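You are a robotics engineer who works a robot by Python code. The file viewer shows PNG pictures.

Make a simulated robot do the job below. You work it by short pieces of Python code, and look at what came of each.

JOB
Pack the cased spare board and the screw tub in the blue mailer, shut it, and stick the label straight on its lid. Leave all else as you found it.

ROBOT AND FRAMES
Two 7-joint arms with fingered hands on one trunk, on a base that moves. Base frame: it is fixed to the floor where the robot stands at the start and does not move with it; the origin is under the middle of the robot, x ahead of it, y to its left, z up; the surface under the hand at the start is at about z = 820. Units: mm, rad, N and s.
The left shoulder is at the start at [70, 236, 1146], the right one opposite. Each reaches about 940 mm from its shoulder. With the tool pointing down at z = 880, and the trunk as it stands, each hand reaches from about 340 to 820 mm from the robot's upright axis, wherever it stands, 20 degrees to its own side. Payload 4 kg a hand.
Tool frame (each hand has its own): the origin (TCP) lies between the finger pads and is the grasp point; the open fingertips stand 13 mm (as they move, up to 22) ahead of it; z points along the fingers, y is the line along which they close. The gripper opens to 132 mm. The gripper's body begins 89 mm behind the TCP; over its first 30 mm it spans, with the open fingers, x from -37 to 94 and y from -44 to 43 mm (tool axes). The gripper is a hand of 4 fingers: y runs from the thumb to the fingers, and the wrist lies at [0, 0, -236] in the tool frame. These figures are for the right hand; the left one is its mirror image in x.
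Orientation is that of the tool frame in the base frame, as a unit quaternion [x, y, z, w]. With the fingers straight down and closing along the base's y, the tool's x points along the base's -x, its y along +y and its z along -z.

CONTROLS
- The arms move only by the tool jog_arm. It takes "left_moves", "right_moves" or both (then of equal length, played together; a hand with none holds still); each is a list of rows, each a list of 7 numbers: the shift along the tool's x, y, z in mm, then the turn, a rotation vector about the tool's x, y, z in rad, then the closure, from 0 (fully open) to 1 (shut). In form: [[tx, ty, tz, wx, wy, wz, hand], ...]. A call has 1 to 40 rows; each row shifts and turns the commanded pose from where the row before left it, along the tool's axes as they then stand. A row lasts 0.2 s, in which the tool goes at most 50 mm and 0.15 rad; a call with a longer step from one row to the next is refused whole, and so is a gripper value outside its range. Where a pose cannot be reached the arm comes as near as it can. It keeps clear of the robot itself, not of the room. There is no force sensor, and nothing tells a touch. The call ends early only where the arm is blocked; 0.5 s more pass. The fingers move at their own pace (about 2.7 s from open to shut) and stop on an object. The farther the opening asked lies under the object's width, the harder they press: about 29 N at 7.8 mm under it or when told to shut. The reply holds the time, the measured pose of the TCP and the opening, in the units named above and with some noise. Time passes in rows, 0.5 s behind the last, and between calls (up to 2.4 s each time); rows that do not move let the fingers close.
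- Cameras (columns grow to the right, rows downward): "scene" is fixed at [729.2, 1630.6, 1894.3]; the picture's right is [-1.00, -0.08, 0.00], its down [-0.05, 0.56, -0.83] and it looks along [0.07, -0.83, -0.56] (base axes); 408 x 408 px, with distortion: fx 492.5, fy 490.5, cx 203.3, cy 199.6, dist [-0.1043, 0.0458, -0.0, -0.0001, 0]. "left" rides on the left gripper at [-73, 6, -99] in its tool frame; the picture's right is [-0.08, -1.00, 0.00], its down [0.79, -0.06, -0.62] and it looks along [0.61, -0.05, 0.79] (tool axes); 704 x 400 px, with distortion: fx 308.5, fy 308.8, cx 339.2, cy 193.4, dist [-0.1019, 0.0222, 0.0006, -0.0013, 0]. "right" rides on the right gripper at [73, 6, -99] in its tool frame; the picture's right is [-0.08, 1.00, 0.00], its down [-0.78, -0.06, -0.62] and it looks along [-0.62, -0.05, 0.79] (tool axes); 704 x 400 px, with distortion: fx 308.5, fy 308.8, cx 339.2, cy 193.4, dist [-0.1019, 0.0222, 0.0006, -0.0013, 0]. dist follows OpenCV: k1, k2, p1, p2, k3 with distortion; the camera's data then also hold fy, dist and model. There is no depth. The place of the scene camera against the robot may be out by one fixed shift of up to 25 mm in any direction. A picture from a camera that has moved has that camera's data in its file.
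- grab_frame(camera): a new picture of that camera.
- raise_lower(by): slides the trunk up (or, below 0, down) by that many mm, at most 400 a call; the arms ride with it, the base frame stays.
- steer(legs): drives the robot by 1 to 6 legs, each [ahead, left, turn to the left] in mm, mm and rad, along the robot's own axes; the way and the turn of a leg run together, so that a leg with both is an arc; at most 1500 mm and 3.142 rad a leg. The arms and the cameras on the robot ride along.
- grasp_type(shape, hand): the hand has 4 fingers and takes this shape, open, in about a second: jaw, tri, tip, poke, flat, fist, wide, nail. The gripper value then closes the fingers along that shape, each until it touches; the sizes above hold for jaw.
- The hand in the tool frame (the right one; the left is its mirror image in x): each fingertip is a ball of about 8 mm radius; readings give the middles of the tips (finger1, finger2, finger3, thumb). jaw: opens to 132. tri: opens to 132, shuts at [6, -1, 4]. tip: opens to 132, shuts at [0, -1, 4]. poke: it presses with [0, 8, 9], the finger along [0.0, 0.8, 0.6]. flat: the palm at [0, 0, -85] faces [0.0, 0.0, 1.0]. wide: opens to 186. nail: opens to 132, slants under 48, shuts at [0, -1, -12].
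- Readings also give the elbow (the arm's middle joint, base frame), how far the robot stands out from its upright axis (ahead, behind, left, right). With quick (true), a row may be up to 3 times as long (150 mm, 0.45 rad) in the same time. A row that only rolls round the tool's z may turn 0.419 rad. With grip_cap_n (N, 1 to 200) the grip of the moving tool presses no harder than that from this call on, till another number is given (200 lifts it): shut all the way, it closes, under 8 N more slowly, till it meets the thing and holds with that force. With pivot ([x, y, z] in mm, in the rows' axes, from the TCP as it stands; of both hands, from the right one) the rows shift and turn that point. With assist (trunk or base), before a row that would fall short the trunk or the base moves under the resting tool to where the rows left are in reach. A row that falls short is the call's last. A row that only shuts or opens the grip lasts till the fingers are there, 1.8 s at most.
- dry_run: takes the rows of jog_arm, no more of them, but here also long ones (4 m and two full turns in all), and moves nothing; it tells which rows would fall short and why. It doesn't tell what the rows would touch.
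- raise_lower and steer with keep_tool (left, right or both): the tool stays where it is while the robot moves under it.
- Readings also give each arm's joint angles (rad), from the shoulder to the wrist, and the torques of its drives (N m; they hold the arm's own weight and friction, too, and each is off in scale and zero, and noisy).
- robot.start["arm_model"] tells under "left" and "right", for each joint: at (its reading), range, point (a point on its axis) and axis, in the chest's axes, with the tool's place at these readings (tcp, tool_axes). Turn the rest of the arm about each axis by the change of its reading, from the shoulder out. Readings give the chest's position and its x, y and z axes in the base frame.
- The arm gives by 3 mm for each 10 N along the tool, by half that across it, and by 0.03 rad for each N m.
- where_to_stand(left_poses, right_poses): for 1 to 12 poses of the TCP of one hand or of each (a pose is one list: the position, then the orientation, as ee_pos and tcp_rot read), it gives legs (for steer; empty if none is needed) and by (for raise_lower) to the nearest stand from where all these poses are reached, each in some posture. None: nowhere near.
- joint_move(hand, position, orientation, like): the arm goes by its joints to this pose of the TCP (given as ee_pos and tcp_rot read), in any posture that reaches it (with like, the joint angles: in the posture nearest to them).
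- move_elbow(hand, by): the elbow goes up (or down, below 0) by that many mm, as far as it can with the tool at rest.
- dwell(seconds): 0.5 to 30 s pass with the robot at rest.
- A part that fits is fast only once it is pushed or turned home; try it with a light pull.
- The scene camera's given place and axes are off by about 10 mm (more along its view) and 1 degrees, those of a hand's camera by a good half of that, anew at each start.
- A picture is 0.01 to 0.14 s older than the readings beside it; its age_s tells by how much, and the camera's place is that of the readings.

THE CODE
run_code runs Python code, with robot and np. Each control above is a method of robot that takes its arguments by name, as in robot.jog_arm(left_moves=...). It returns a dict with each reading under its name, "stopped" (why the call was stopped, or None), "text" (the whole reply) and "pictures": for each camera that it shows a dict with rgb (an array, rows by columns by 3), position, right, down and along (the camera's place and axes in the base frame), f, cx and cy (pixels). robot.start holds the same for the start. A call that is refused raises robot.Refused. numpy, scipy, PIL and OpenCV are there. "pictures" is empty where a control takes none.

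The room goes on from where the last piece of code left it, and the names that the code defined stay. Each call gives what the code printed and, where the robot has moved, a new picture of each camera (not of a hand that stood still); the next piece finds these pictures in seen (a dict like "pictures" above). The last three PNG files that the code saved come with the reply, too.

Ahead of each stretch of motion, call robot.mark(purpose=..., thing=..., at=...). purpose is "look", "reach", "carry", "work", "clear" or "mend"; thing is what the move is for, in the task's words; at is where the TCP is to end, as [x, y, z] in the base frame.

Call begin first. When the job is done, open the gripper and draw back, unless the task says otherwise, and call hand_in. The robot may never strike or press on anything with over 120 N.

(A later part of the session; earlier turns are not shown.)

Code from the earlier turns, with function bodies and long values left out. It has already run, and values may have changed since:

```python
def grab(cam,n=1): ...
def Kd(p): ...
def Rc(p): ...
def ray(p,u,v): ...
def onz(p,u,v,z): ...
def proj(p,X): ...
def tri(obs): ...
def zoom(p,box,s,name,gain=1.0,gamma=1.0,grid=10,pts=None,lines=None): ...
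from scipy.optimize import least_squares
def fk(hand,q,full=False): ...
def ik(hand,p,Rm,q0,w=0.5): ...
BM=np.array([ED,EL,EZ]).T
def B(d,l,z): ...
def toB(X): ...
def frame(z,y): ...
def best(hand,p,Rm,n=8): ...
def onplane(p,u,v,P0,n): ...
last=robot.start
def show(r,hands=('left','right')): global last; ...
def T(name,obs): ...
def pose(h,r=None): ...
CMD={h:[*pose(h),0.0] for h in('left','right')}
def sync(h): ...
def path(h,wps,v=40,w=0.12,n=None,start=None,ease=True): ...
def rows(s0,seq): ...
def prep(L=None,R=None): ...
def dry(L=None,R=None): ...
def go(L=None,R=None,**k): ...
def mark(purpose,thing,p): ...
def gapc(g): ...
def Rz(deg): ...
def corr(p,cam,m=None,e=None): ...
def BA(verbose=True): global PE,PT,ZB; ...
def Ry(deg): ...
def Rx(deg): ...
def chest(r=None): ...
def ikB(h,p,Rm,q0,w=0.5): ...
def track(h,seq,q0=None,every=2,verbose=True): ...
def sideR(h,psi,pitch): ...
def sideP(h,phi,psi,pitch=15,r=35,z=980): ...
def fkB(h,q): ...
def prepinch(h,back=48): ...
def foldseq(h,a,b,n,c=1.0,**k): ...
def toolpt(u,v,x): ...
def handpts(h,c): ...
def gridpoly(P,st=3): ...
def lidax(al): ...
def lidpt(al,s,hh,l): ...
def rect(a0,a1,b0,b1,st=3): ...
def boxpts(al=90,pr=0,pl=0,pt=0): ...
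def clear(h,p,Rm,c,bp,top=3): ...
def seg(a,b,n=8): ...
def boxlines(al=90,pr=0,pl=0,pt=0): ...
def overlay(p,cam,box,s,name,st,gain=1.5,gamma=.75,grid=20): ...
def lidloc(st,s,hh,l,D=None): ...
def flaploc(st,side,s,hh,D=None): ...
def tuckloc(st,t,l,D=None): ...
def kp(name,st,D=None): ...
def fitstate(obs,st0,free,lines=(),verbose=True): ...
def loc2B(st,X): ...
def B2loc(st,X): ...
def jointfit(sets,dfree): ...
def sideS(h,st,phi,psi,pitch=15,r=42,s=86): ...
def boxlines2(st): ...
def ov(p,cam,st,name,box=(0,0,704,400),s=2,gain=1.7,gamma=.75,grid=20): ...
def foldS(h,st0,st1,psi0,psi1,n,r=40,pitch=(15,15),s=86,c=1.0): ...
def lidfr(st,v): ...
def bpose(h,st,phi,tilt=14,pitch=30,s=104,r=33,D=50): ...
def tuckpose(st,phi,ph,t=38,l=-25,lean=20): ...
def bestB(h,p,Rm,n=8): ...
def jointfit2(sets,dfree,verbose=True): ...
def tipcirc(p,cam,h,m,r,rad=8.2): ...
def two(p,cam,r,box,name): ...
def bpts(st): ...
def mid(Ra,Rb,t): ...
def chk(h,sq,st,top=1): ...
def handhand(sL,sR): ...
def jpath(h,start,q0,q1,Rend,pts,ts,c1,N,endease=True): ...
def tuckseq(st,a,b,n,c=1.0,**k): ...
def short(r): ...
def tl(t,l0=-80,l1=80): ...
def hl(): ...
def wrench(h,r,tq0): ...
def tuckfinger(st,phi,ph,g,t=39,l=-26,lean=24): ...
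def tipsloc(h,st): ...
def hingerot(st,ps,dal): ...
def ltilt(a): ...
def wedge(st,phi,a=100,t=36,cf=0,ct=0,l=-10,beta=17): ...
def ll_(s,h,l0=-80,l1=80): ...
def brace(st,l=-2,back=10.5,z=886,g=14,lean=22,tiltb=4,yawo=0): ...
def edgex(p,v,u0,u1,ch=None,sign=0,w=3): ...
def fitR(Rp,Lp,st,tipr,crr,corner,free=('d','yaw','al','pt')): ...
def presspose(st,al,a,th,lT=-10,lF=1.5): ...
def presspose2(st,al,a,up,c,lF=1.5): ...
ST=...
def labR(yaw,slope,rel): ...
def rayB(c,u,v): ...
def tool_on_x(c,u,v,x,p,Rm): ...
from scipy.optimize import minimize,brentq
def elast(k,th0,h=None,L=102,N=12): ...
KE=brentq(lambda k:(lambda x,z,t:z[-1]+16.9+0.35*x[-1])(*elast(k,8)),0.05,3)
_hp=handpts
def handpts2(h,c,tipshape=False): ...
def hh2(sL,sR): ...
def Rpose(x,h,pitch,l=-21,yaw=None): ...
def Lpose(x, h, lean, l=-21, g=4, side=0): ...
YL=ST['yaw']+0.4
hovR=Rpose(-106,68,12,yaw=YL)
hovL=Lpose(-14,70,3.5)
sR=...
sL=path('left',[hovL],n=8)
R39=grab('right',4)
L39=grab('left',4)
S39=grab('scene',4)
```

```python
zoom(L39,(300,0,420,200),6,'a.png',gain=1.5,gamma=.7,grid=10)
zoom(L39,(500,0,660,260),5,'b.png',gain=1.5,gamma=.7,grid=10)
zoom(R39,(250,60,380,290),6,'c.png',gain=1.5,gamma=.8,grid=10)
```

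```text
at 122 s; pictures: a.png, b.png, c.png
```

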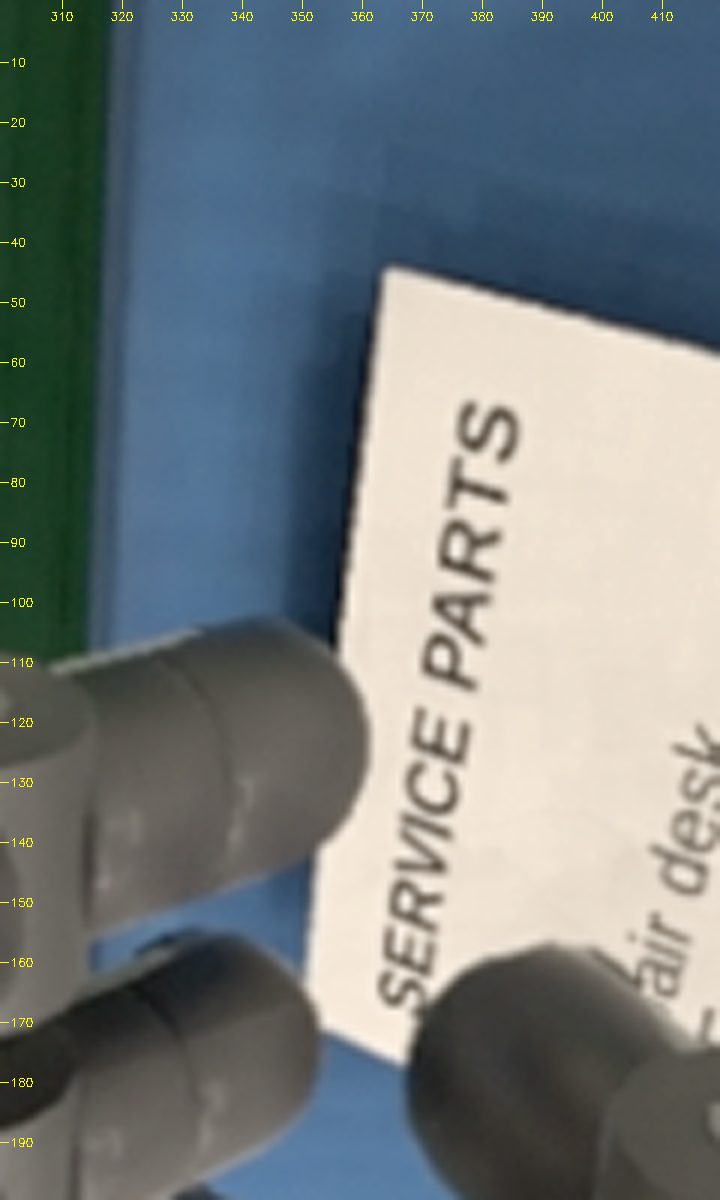

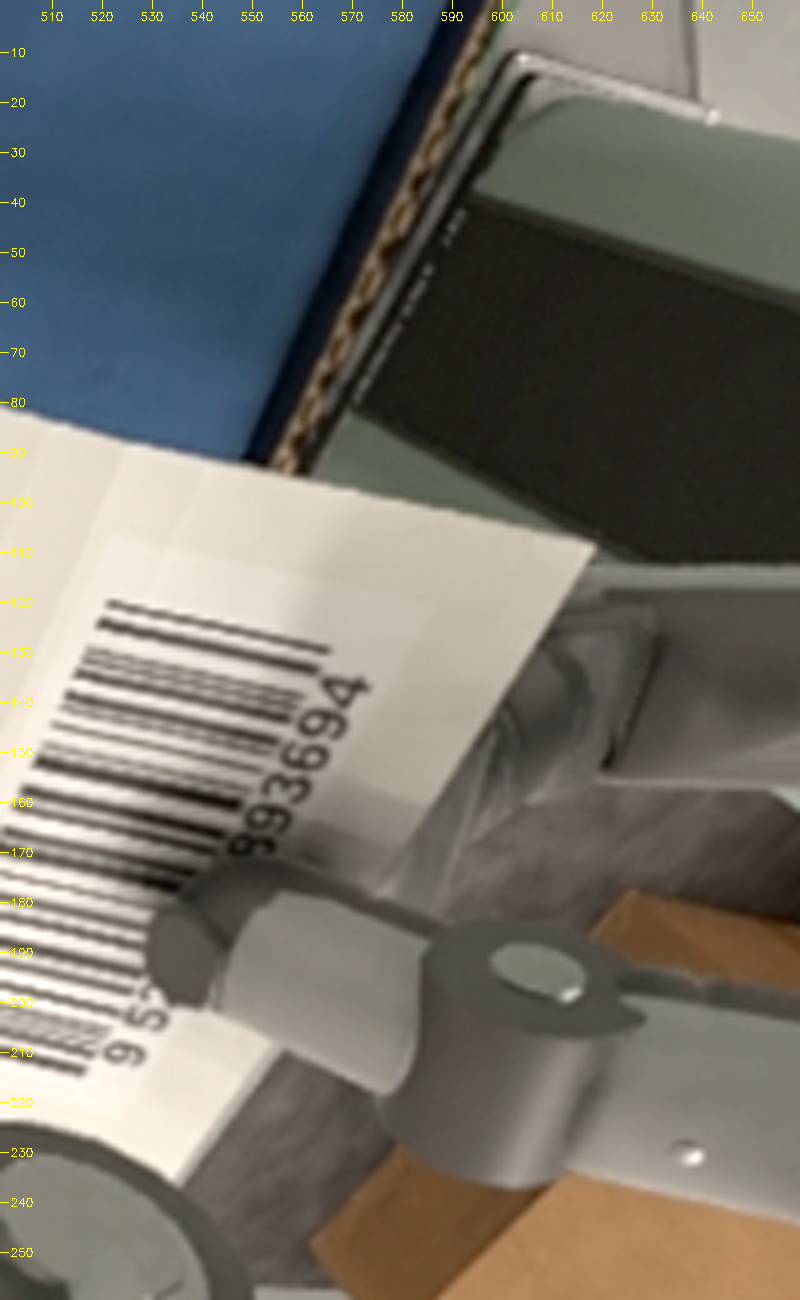

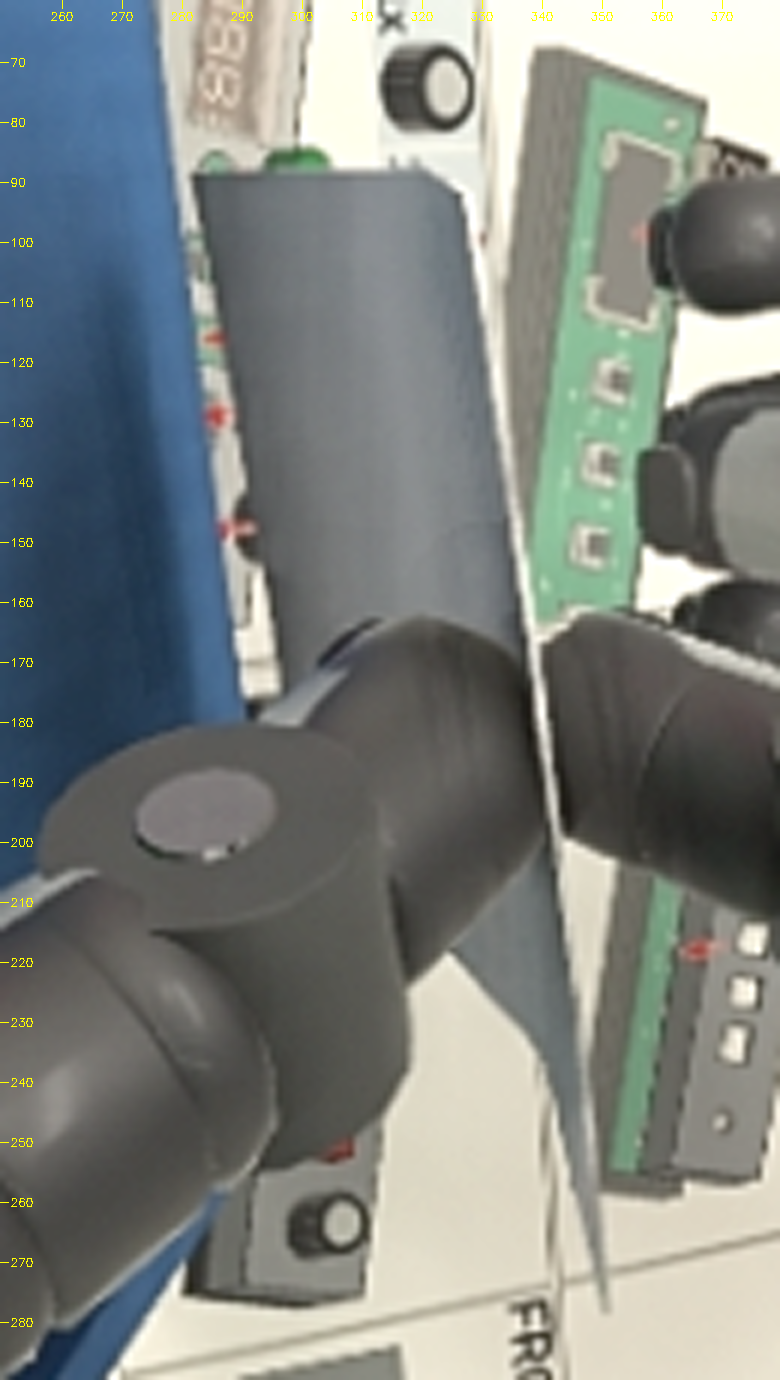

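```python
cL=corr(L39,'left');cR=corr(R39,'right')
def labpt(q,s,w):
    x0,l0,z0,yaw,roll,a1,a2,a3,Wd,Ln=q[:10]
    sl=Ln/3;x=0;z=0
    for i,a in enumerate((a1,a2,a3)):
        t=np.clip(s*Ln-i*sl,0,sl);x=x+t*np.cos(np.radians(a));z=z-t*np.sin(np.radians(a))
    P_=np.stack([x+0*w,w*Wd/2+0*x,z+0*w],-1)
    return P_@(Rz(yaw)@Rx(roll)).T+[x0,l0,z0]
def pj(c,X): return proj(c,loc2B(ST,np.atleast_2d(X))@BM.T)
def dline(c,q,uv,s=None,w=None):
    t=np.linspace(0,1,200)
    X=labpt(q,t,w+0*t) if s is None else labpt(q,s+0*t,2*t-1)
    U=pj(c,X);d=np.linalg.norm(U-uv,axis=1);i=min(max(d.argmin(),1),198);tg=U[i+1]-U[i-1];tg/=np.linalg.norm(tg)
    return (uv[0]-U[i,0])*tg[1]-(uv[1]-U[i,1])*tg[0]
def res(q):
    cl_=dict(cL);cl_['position']=np.array(cL['position'])+q[10:13]
    r=[]
    for c,s,w,uv in[(cl_,1,-1,(364,44)),(cl_,1,1,(349.6,169.5)),(cl_,0,-1,(619.5,108.7)),(cR,1,1,(281.7,88.5)),(cR,0,1,(327.5,92)),(cR,0,-1,(351.3,280)),(cR,1/3,1,(320.5,88)),(cR,1/3,-1,(338,232))]:
        r+=list(pj(c,labpt(q,np.array(float(s)),np.array(float(w))))[0]-uv)
    for uv in[(575,177),(556,209),(536,237)]: r.append(dline(cl_,q,np.array(uv),s=0))
    for uv in[(420,58.5),(500,81),(556,94)]: r.append(dline(cl_,q,np.array(uv),w=-1))
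    r.append(dline(cl_,q,np.array((367,177)),w=1));r.append(dline(cR,q,np.array((296.5,174)),s=1));r.append(dline(cR,q,np.array((324,219)),w=-1))
    r+=[(q[8]-76.5)/1.5,(q[9]-115)/2]+list(q[10:13]/2.0)
    return np.array(r)
f=least_squares(res,[-119,-23,961,0,0,12,35,45,76.5,115,0,0,0]);q=f.x;print(q.round(2));print(f.fun.round(1))
for s in(0,1/3,2/3,1): print(s,labpt(q,np.array([s,s]),np.array([-1.,1])).round(1))
p,Rm=pose('right');print('pinch',B2loc(ST,p+Rm@[0,-.3,3.6]))
# box edges in the same pictures
def locz(c,uv,z): return B2loc(ST,toB(onz(c,*uv,z)))
print('L back',[locz(cL,uv,891).round(1) for uv in[(318,5),(314.3,108),(311,255)]])
print('L front outer',[locz(cL,uv,891).round(1) for uv in[(598,0),(560,94)]])
print('R back',[locz(cR,uv,892).round(1) for uv in[(274.5,60),(290.5,178)]])
QL=q.copy()
```

```text
[-115.93  -24.72  960.54    0.69   -2.05   20.05   35.94   35.89   75.51
  114.23    0.22   -1.17   -0.19]
[-0.7  0.6  0.1 -0.5  0.9  0.2  0.  -1.4  0.6  0.4 -1.2 -1.6 -0.3 -0.4
  0.9  2.9 -0.9  1.2  0.6 -0.2  0.5 -0.5  0.5 -0.3  0.2 -0.7 -0.4  0.1
 -0.6 -0.1]
0 [[-115.5  -62.4  961.9]
 [-116.4   13.   959.2]]
0.3333333333333333 [[-79.7 -62.5 948.8]
 [-80.6  13.  946.1]]
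0.6666666666666666 [[-48.9 -62.9 926.5]
 [-49.8  12.5 923.8]]
1 [[-18.  -63.4 904.2]
 [-18.9  12.1 901.5]]
pinch [-107.036  -23.107  957.671]
L back [array([  4.3, -76.8, 891. ]), array([  4.3, -22.1, 891. ]), array([  3.3, 109.3, 891. ])]
L front outer [array([-144.5,  -95.6,  891. ]), array([-148.4,  -43. ,  891. ])]
R back [array([ -3.4,  30.3, 892. ]), array([ -2.6, -58. , 892. ])]
at 122 s; pictures: none, as the robot has not moved
```

```python
print('L front inner',[locz(cL,uv,891).round(1) for uv in[(593,0),(553.5,92)]])
pm,Rmm=pose('right');offR=pm-CMD['right'][0];print(offR)
def Rp3(x,z,pitch,l=-19.5):
    Rm=Rz(YL-0.3)@Rx(1.4)@Ry(pitch)@Rz(15)@frame([1,0,0],[0,0,1]);return (loc2B(ST,[x,l,z])-Rm@[0,-.3,3.6]-0.5*offR,Rm,1.0)
wp=[Rp3(-103.5,950,12),Rp3(-103.3,946.5,12.3),Rp3(-109,936,13),Rp3(-113.5,924.5,14)]
sR=path('right',wp,n=9)
lowL=Lpose(-32,26,7.5,l=-20)
sL=path('left',[lowL],n=9)
hh2(sL,sR);chk('right',sR,ST);chk('left',sL,ST);track('left',sL,every=4)
for s in sR: print(B2loc(ST,s[0]+s[1]@[0,-.3,3.6]).round(1))
pinL=Lpose(-34,8,8,l=-20);hh2([pinL],[Rp3(-111.5,924.5,14)])
print(short(robot.dry_run(**prep(sL,sR))))
```

```text
L front inner [array([-141.5,  -95.2,  891. ]), array([-143.2,  -43.8,  891. ])]
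[-0.863 -2.175 -0.316]
hand-hand ['18 tp-spare', '16 tp-spare', '14 tp-spare', '14 tp-spare', '15 tp-spare', '15 tp-spare', '16 tp-spare', '15 tp-spare', '15 tp-spare']
right 0:22 walls-tp 1:18 walls-tp 2:14 walls-tp 3:10 walls-tp 4:8 walls-tp 5:7 walls-tp 6:4 walls-tm 7:2 walls-tm 8:2 walls-tm
left 0:58 lid-tip1 1:53 lid-tip1 2:47 lid-tip1 3:41 lid-tip1 4:35 lid-tip2 5:29 lid-tip2 6:23 lid-tip2 7:18 lid-tip2 8:16 lid-tip2
left 0 [775. 446. 964.] e 0.0 [1.85, -0.21, -2.24, 0.72, -1.32, 0.78, 2.58] elb [ 532.  589. 1299.] wr [ 790.  447. 1199.]
left 4 [766. 446. 941.] e 0.0 [1.81, -0.21, -2.25, 0.72, -1.31, 0.78, 2.58] elb [ 535.  589. 1286.] wr [ 790.  448. 1176.]
left 8 [758. 446. 922.] e 0.0 [1.78, -0.21, -2.26, 0.71, -1.3, 0.79, 2.58] elb [ 536.  588. 1274.] wr [ 789.  448. 1156.]
[-105.   -20.1  956.4]
[-103.5  -18.7  952.7]
[-102.8  -18.4  948. ]
[-103.7  -18.5  943.5]
[-106.6  -18.5  939.3]
[-109.   -18.5  934.9]
[-110.9  -18.5  930.4]
[-112.4  -18.5  926.5]
[-113.   -18.5  924.7]
hand-hand ['10 palm-spare']
['every row is in reach']
at 122 s; pictures: scene
```

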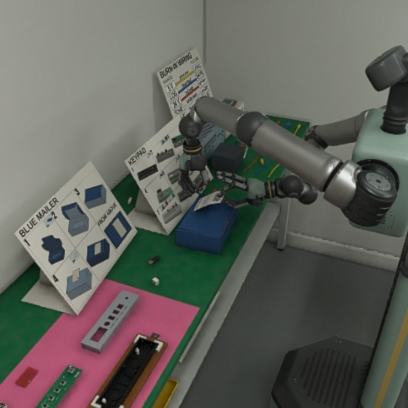

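```python
mark('carry','label',sR[-1][0])
go(L=sL,R=sR)
R40=grab('right',4);L40=grab('left',4);S40=grab('scene',4)
ov(R40,'right',ST,'a.png',gain=1.3,gamma=.85)
ov(L40,'left',ST,'b.png',gain=1.2,gamma=.9)
zoom(S40,(150,150,290,270),8,'c.png',gain=1.3,gamma=.9,grid=10)
```

```text
t 125.2 stopped None
left B [757.691 445.964 922.   ] gap 4.0 jaw z [-0.132, -0.008, -0.991] y [0.988, 0.079, -0.132]
   q [1.78, -0.194, -2.208, 0.742, -1.319, 0.742, 2.588] elbowB [ 536.205  594.006 1277.9  ] tq [25.59, 2.09, 3.77, -5.66, -0.49, 0.32, -0.22]
right B [673.051 438.826 925.3  ] gap 0.0 tip z [0.911, 0.342, -0.232] y [0.247, 0.001, 0.969]
   q [0.951, 0.592, -1.976, 2.135, 1.237, -0.853, 0.569] elbowB [ 436.576   49.695 1039.   ] tq [10.78, 1.14, 5.44, 4.81, 1.15, 0.75, 0.09]
   err [-0.5    0.156  0.043] [ 2.  2. -1.] mrad; rows 9
   err [-0.429 -0.785 -0.467] [-4.  4.  3.] mrad; rows 9
at 125 s; pictures: scene, right, left, a.png, b.png, c.png
```

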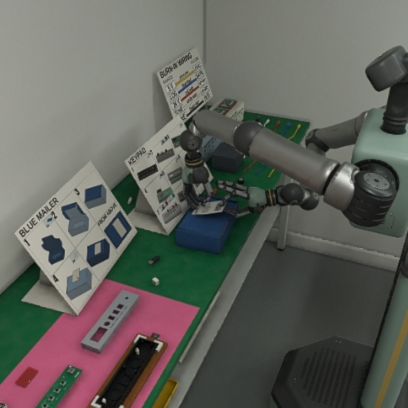

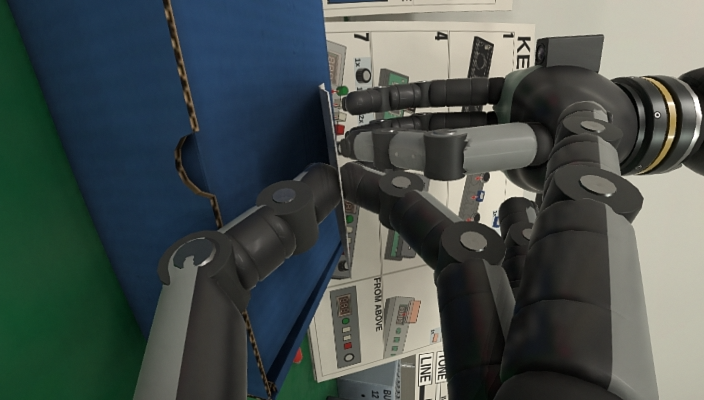

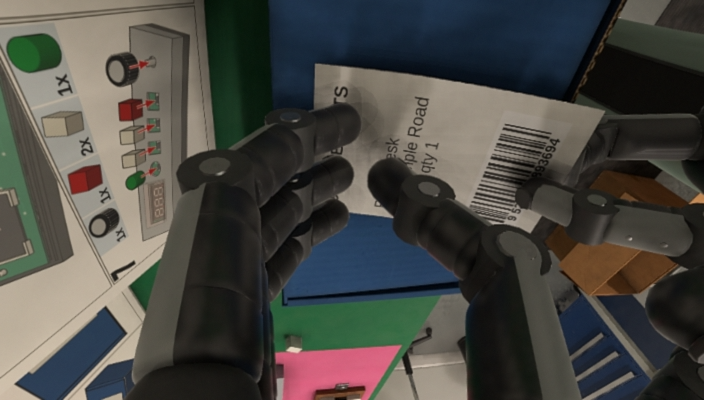

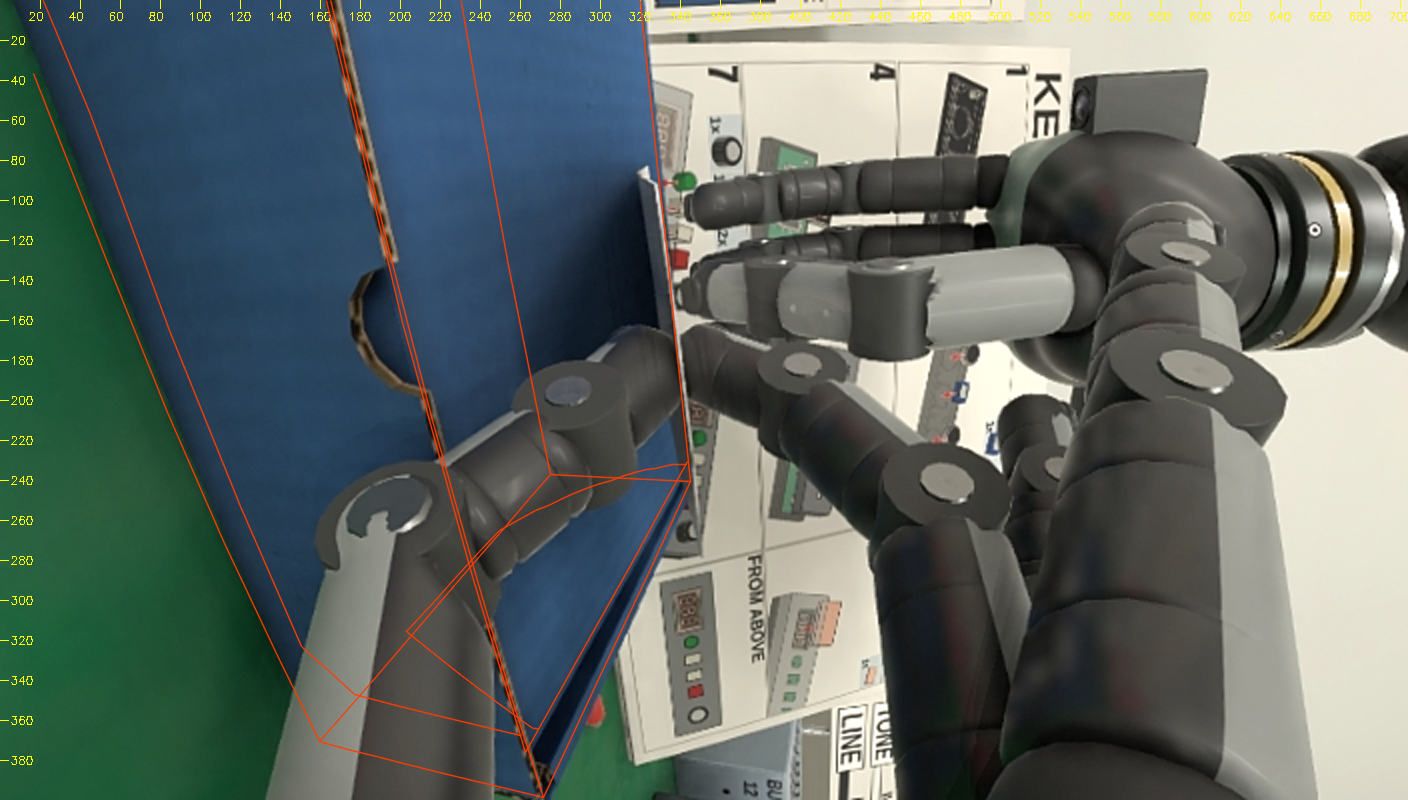

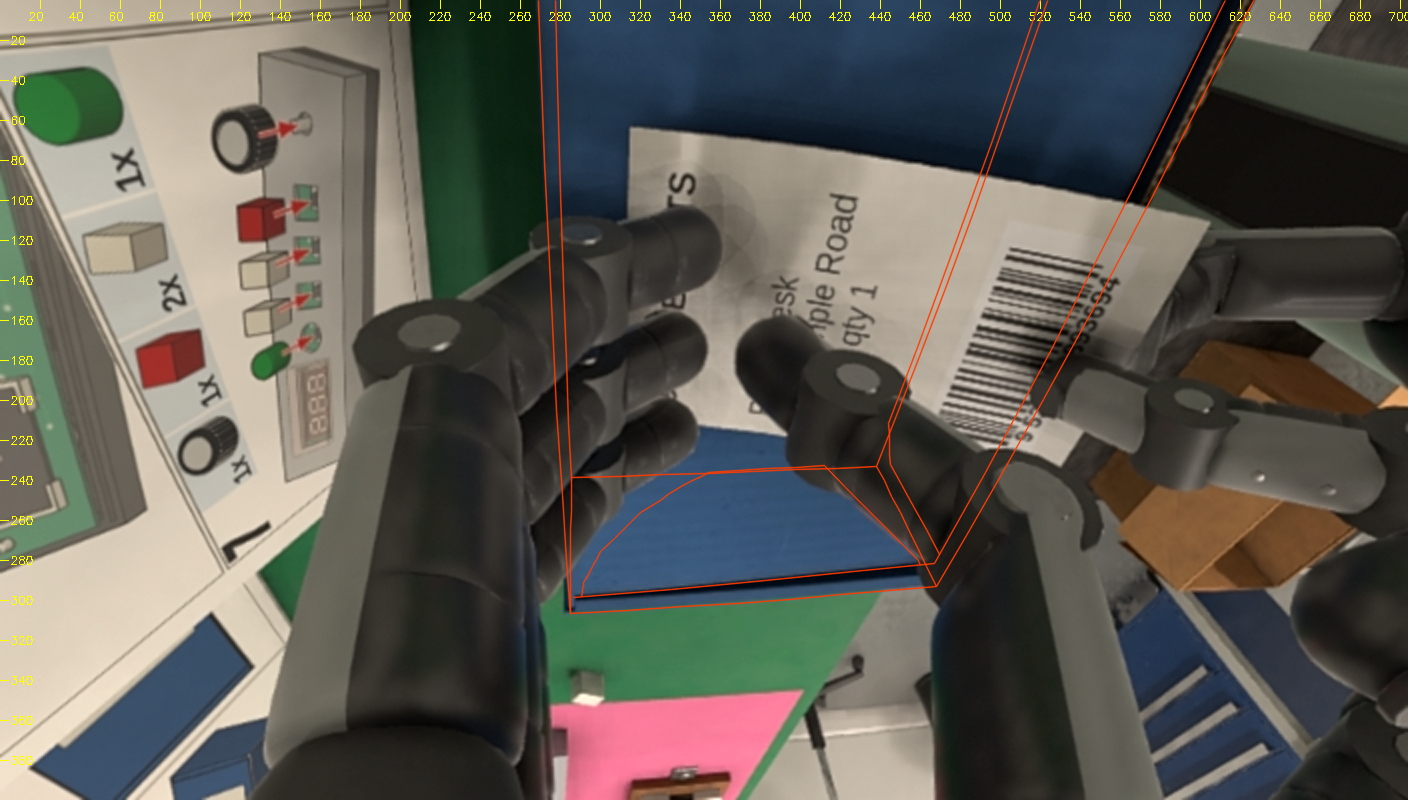

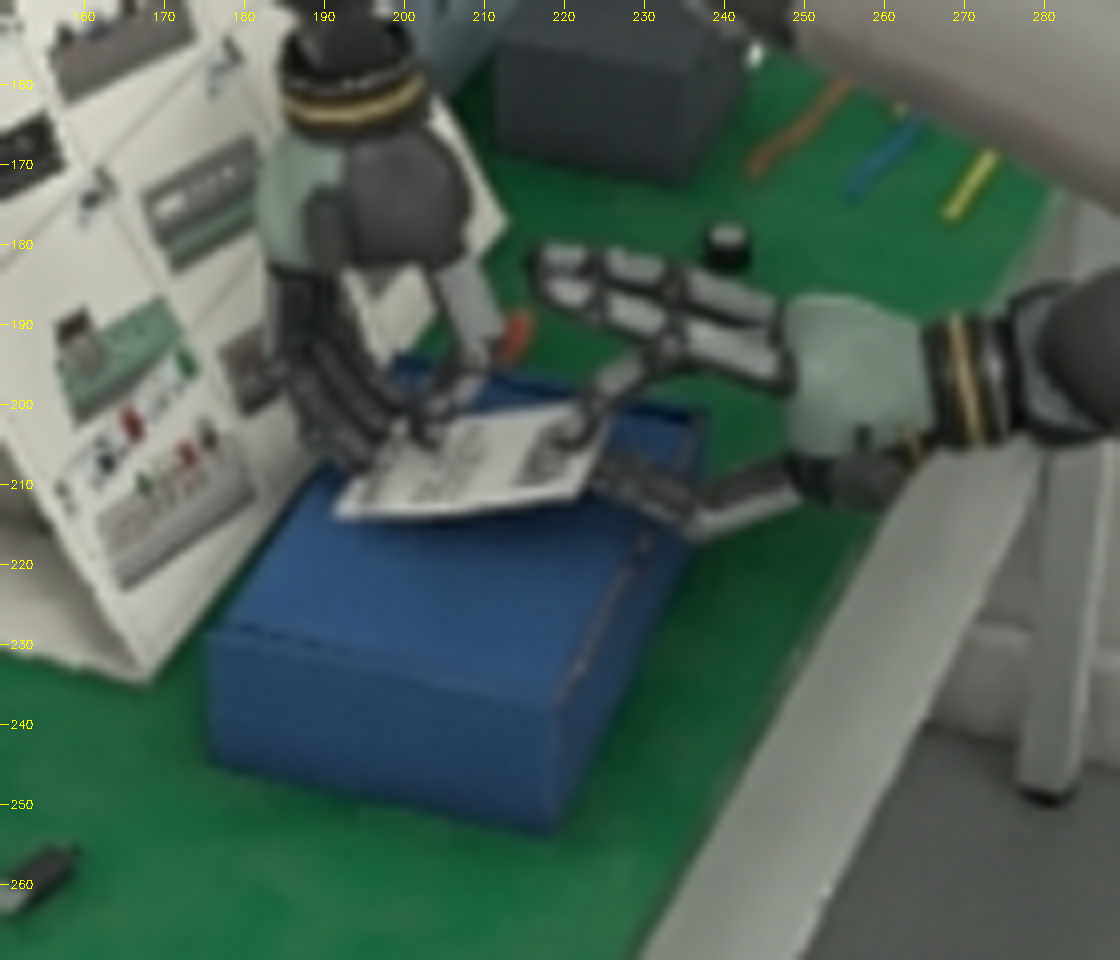

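```python
cL=corr(L40,'left');cR=corr(R40,'right')
zoom(L40,(250,0,420,320),4,'a.png',gain=1.6,gamma=.65,grid=10)
zoom(L40,(420,0,640,260),5,'b.png',gain=1.6,gamma=.65,grid=10)
zoom(R40,(290,60,380,290),6,'c.png',gain=1.6,gamma=.7,grid=10)
```

```text
at 125 s; pictures: a.png, b.png, c.png
```

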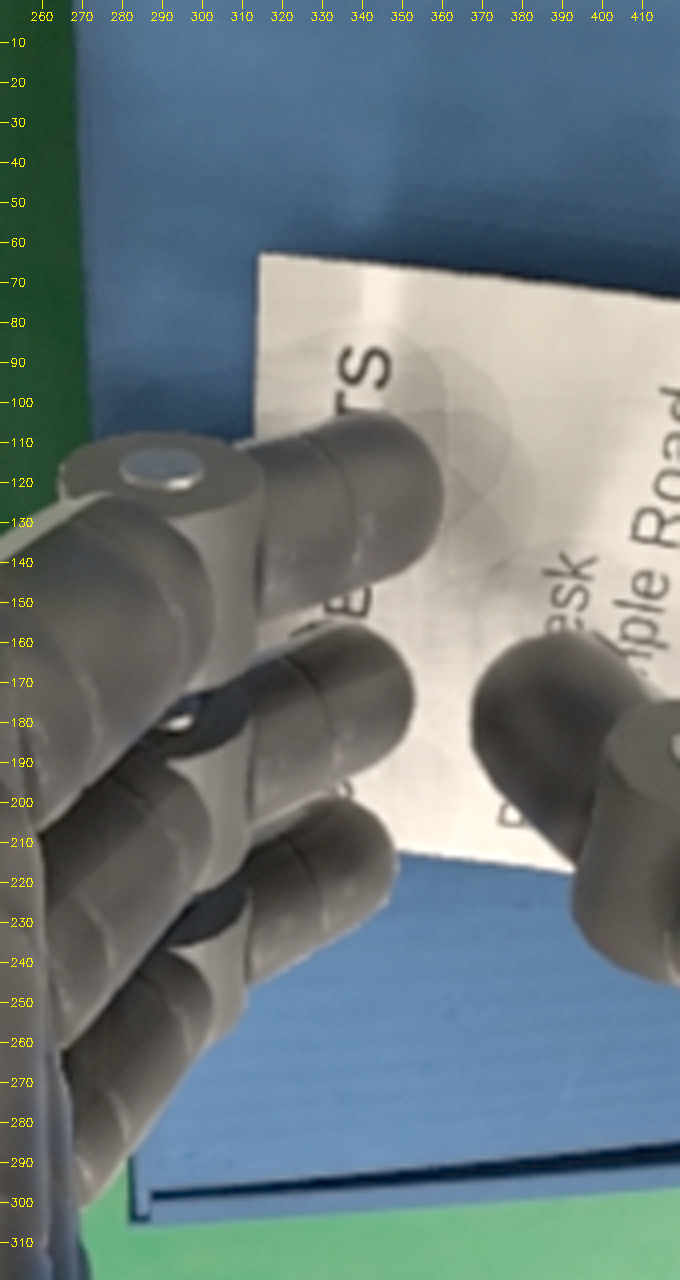

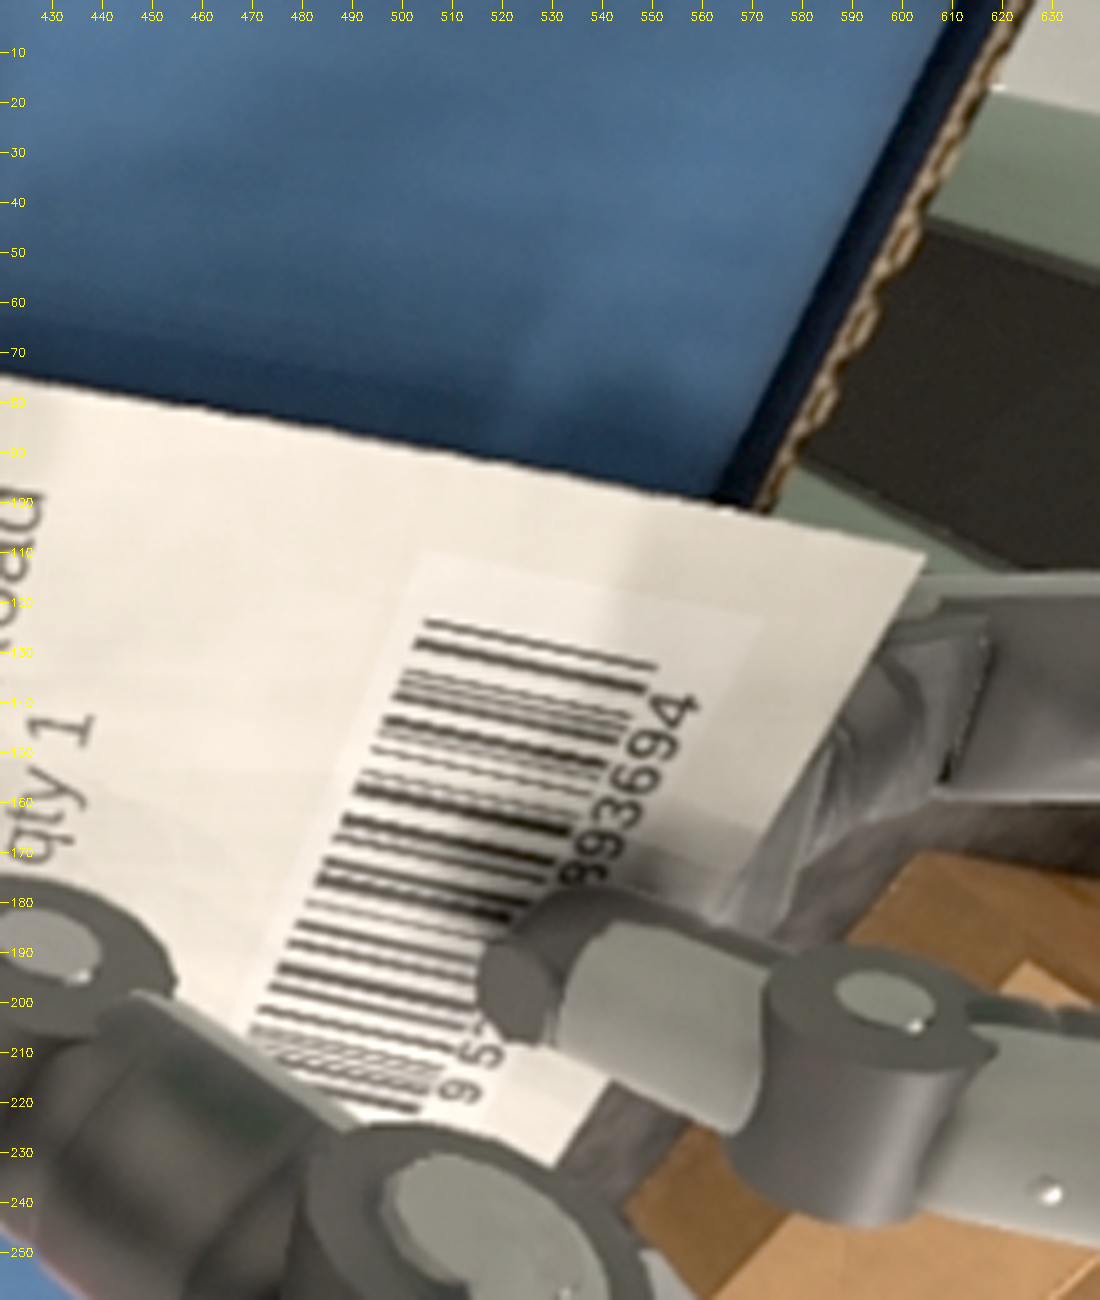

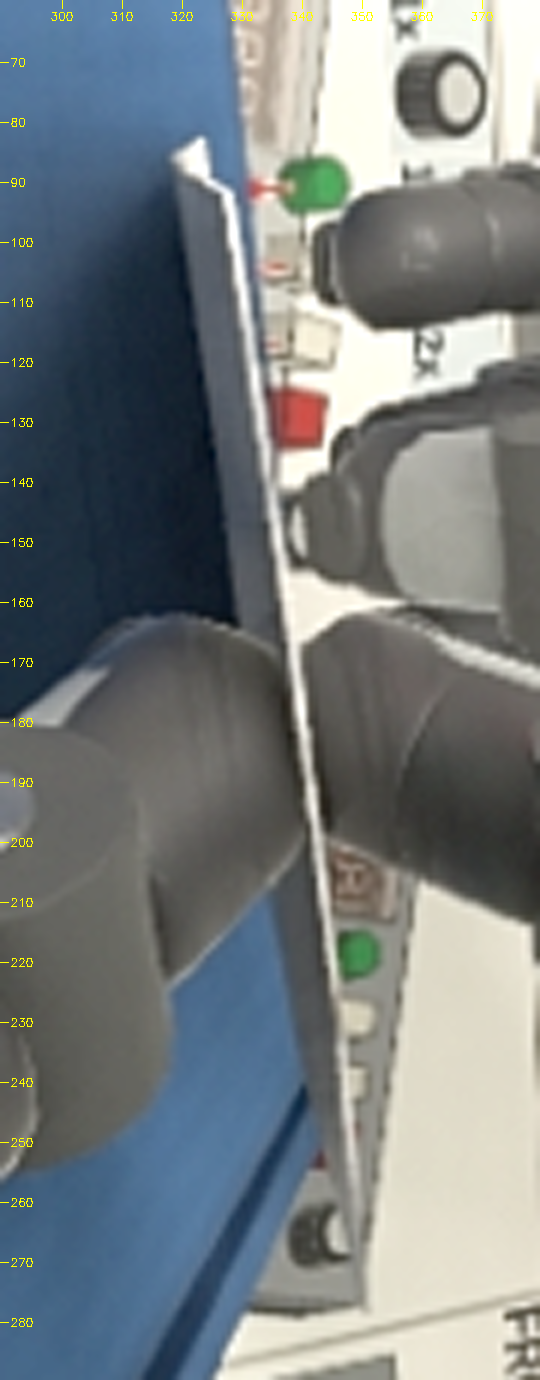

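```python
def res(q):
    cl_=dict(cL);cl_['position']=np.array(cL['position'])+q[10:13]
    r=[]
    for c,s,w,uv in[(cl_,1,-1,(314.3,62.8)),(cl_,0,-1,(605,110.3)),(cR,1,1,(323.5,82)),(cR,0,1,(328,92)),(cR,0,-1,(351.3,280)),(cR,2/3,1,(318,86))]:
        r+=list(pj(c,labpt(q,np.array(float(s)),np.array(float(w))))[0]-uv)
    for uv in[(563,181),(540,216.5),(530.5,232)]: r.append(dline(cl_,q,np.array(uv),s=0))
    for uv in[(420,74.3),(500,88),(573,102.5)]: r.append(dline(cl_,q,np.array(uv),w=-1))
    for uv in[(350,212),(392,217.5)]: r.append(dline(cl_,q,np.array(uv),w=1))
    r.append(dline(cl_,q,np.array((313,109)),s=1))
    r+=[(q[8]-76)/1.0,(q[9]-114.5)/1.5]+list(q[10:13]/2.0)
    return np.array(r)
f=least_squares(res,[-122,-21,927,0,0,18,20,12,76,114.5,0,0,0]);q=f.x;print(q.round(2));print(f.fun.round(1))
for s in(0,1/3,2/3,1): print(s,labpt(q,np.array([s,s]),np.array([-1.,1])).round(1))
p,Rm=pose('right');print('pinch',B2loc(ST,p+Rm@[0,-.3,3.6]))
print('L back',[locz(cL,uv,891).round(1) for uv in[(268,3),(272.3,107),(282,305)]])
print('L front outer',[locz(cL,uv,891).round(1) for uv in[(626,0),(574.5,101)]])
print('L lid front',[locz(cL,uv,889).round(1) for uv in[(609,0),(562,99)]])
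print('L lid left',[locz(cL,uv,z).round(1) for uv,z in[((287,300),891),((420,289.5),891)]])
print('far edge',[locz(cL,uv,892).round(1) for uv in[(314.3,62.8),(313,109)]])
print('left tips',B2loc(ST,pose('left')[0]+np.array(last['left_fingertips'])@pose('left')[1].T))
```

```text
[-123.61  -21.25  929.      0.57   -0.8    23.75   18.45   12.51   76.26
  113.45   -0.69   -0.94    1.74]
[-0.2 -0.1  0.5 -0.1  0.1  0.4  0.1  0.3 -0.3 -0.1 -0.1 -0.8  0.3 -0.2
  0.2 -0.2  0.3 -0.5  0.2 -0.  -0.   0.3 -0.7 -0.3 -0.5  0.9]
0 [[-123.2  -59.4  929.5]
 [-124.    16.9  928.5]]
0.3333333333333333 [[-88.6 -59.2 914.3]
 [-89.4  17.  913.2]]
0.6666666666666666 [[-52.7 -59.1 902.3]
 [-53.5  17.2 901.3]]
1 [[-15.8 -58.8 894.1]
 [-16.6  17.4 893.1]]
pinch [-113.48   -19.194  924.174]
L back [array([  1.7, -78. , 891. ]), array([  1.7, -38.2, 891. ]), array([  3.3, 113.8, 891. ])]
L front outer [array([-146.5,  -93.8,  891. ]), array([-146.8,  -48.1,  891. ])]
L lid front [array([-140. ,  -92.8,  889. ]), array([-140.6,  -47.9,  889. ])]
L lid left [array([ -0.5, 107.5, 891. ]), array([-101.6,  105.5,  891. ])]
far edge [array([-15.5, -57.6, 892. ]), array([-15.6, -38. , 892. ])]
left tips [[-22.661 -42.997 915.972]
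 [-20.999 -19.893 913.994]
 [-23.029   3.405 915.335]
 [-43.306 -20.189 919.194]]
at 125 s; pictures: none, as the robot has not moved
```

```python
pL,RL,cL_=CMD['left']
dv=lambda x,l,z:Rz(ST['yaw'])@np.array([x,l,z],float)
sL=[(pL+dv(*d),RL,cL_) for d in[(-.7,0,-4),(-1.5,0,-9),(-2,0,-13),(-2,0,-15.5),(-2,0,-17),(-2,0,-17)]]
pR,RR,_=CMD['right']
sR=[(pR+dv(*d),RR,1.0) for d in[(0,0,0),(1,0,0),(2.2,0,.2),(3.2,0,.3),(3.4,0,.3),(3.4,0,.3)]]
hh2(sL,sR)
tq0=np.array(last['left_joint torques'])
mark('work','label',sL[-1][0])
go(L=sL,R=sR)
print('left tips',B2loc(ST,pose('left')[0]+np.array(last['left_fingertips'])@pose('left')[1].T),last['left_fingertips'])
print(np.array(last['left_joint torques'])-tq0)
R41=grab('right',4);L41=grab('left',4);S41=grab('scene',4)
ov(R41,'right',ST,'a.png',gain=1.3,gamma=.85)
ov(L41,'left',ST,'b.png',gain=1.2,gamma=.9)
zoom(S41,(150,150,290,270),8,'c.png',gain=1.3,gamma=.9,grid=10)
```

```text
hand-hand ['14 palm-spare', '11 palm-spare', '9 palm-spare', '8 palm-spare', '8 palm-spare', '8 palm-spare']
t 126.5 stopped None
left B [755.506 444.925 906.1  ] gap 4.3 jaw z [-0.13, -0.007, -0.992] y [0.988, 0.079, -0.13]
   q [1.752, -0.19, -2.199, 0.742, -1.306, 0.71, 2.599] elbowB [ 540.359  598.961 1269.7  ] tq [23.13, 0.72, 2.47, -4.45, -0.03, 0.42, -0.11]
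right B [676.09  440.147 924.9  ] gap 0.0 tip z [0.911, 0.342, -0.232] y [0.247, 0.001, 0.969]
   q [0.958, 0.593, -1.97, 2.128, 1.218, -0.859, 0.588] elbowB [ 437.325   45.519 1040.8  ] tq [11.09, 0.29, 6.03, 4.57, 1.2, 0.79, 0.01]
   err [-0.691 -0.723  1.143] [ 3. -1. -1.] mrad; rows 6
   err [-0.779  0.265 -1.167] [-4.  4.  3.] mrad; rows 6
left tips [[-24.905 -43.856 900.09 ]
 [-25.263 -21.154 899.598]
 [-24.955   2.444 900.333]
 [-45.559 -21.048 903.262]] [[-23.2, 9.9, 4.7], [-0.5, 9.6, 5.3], [23.1, 9.8, 4.6], [-0.4, -11.0, 4.3]]
[-2.46 -1.37 -1.3   1.21  0.46  0.1   0.11]
at 127 s; pictures: scene, right, left, a.png, b.png, c.png
```

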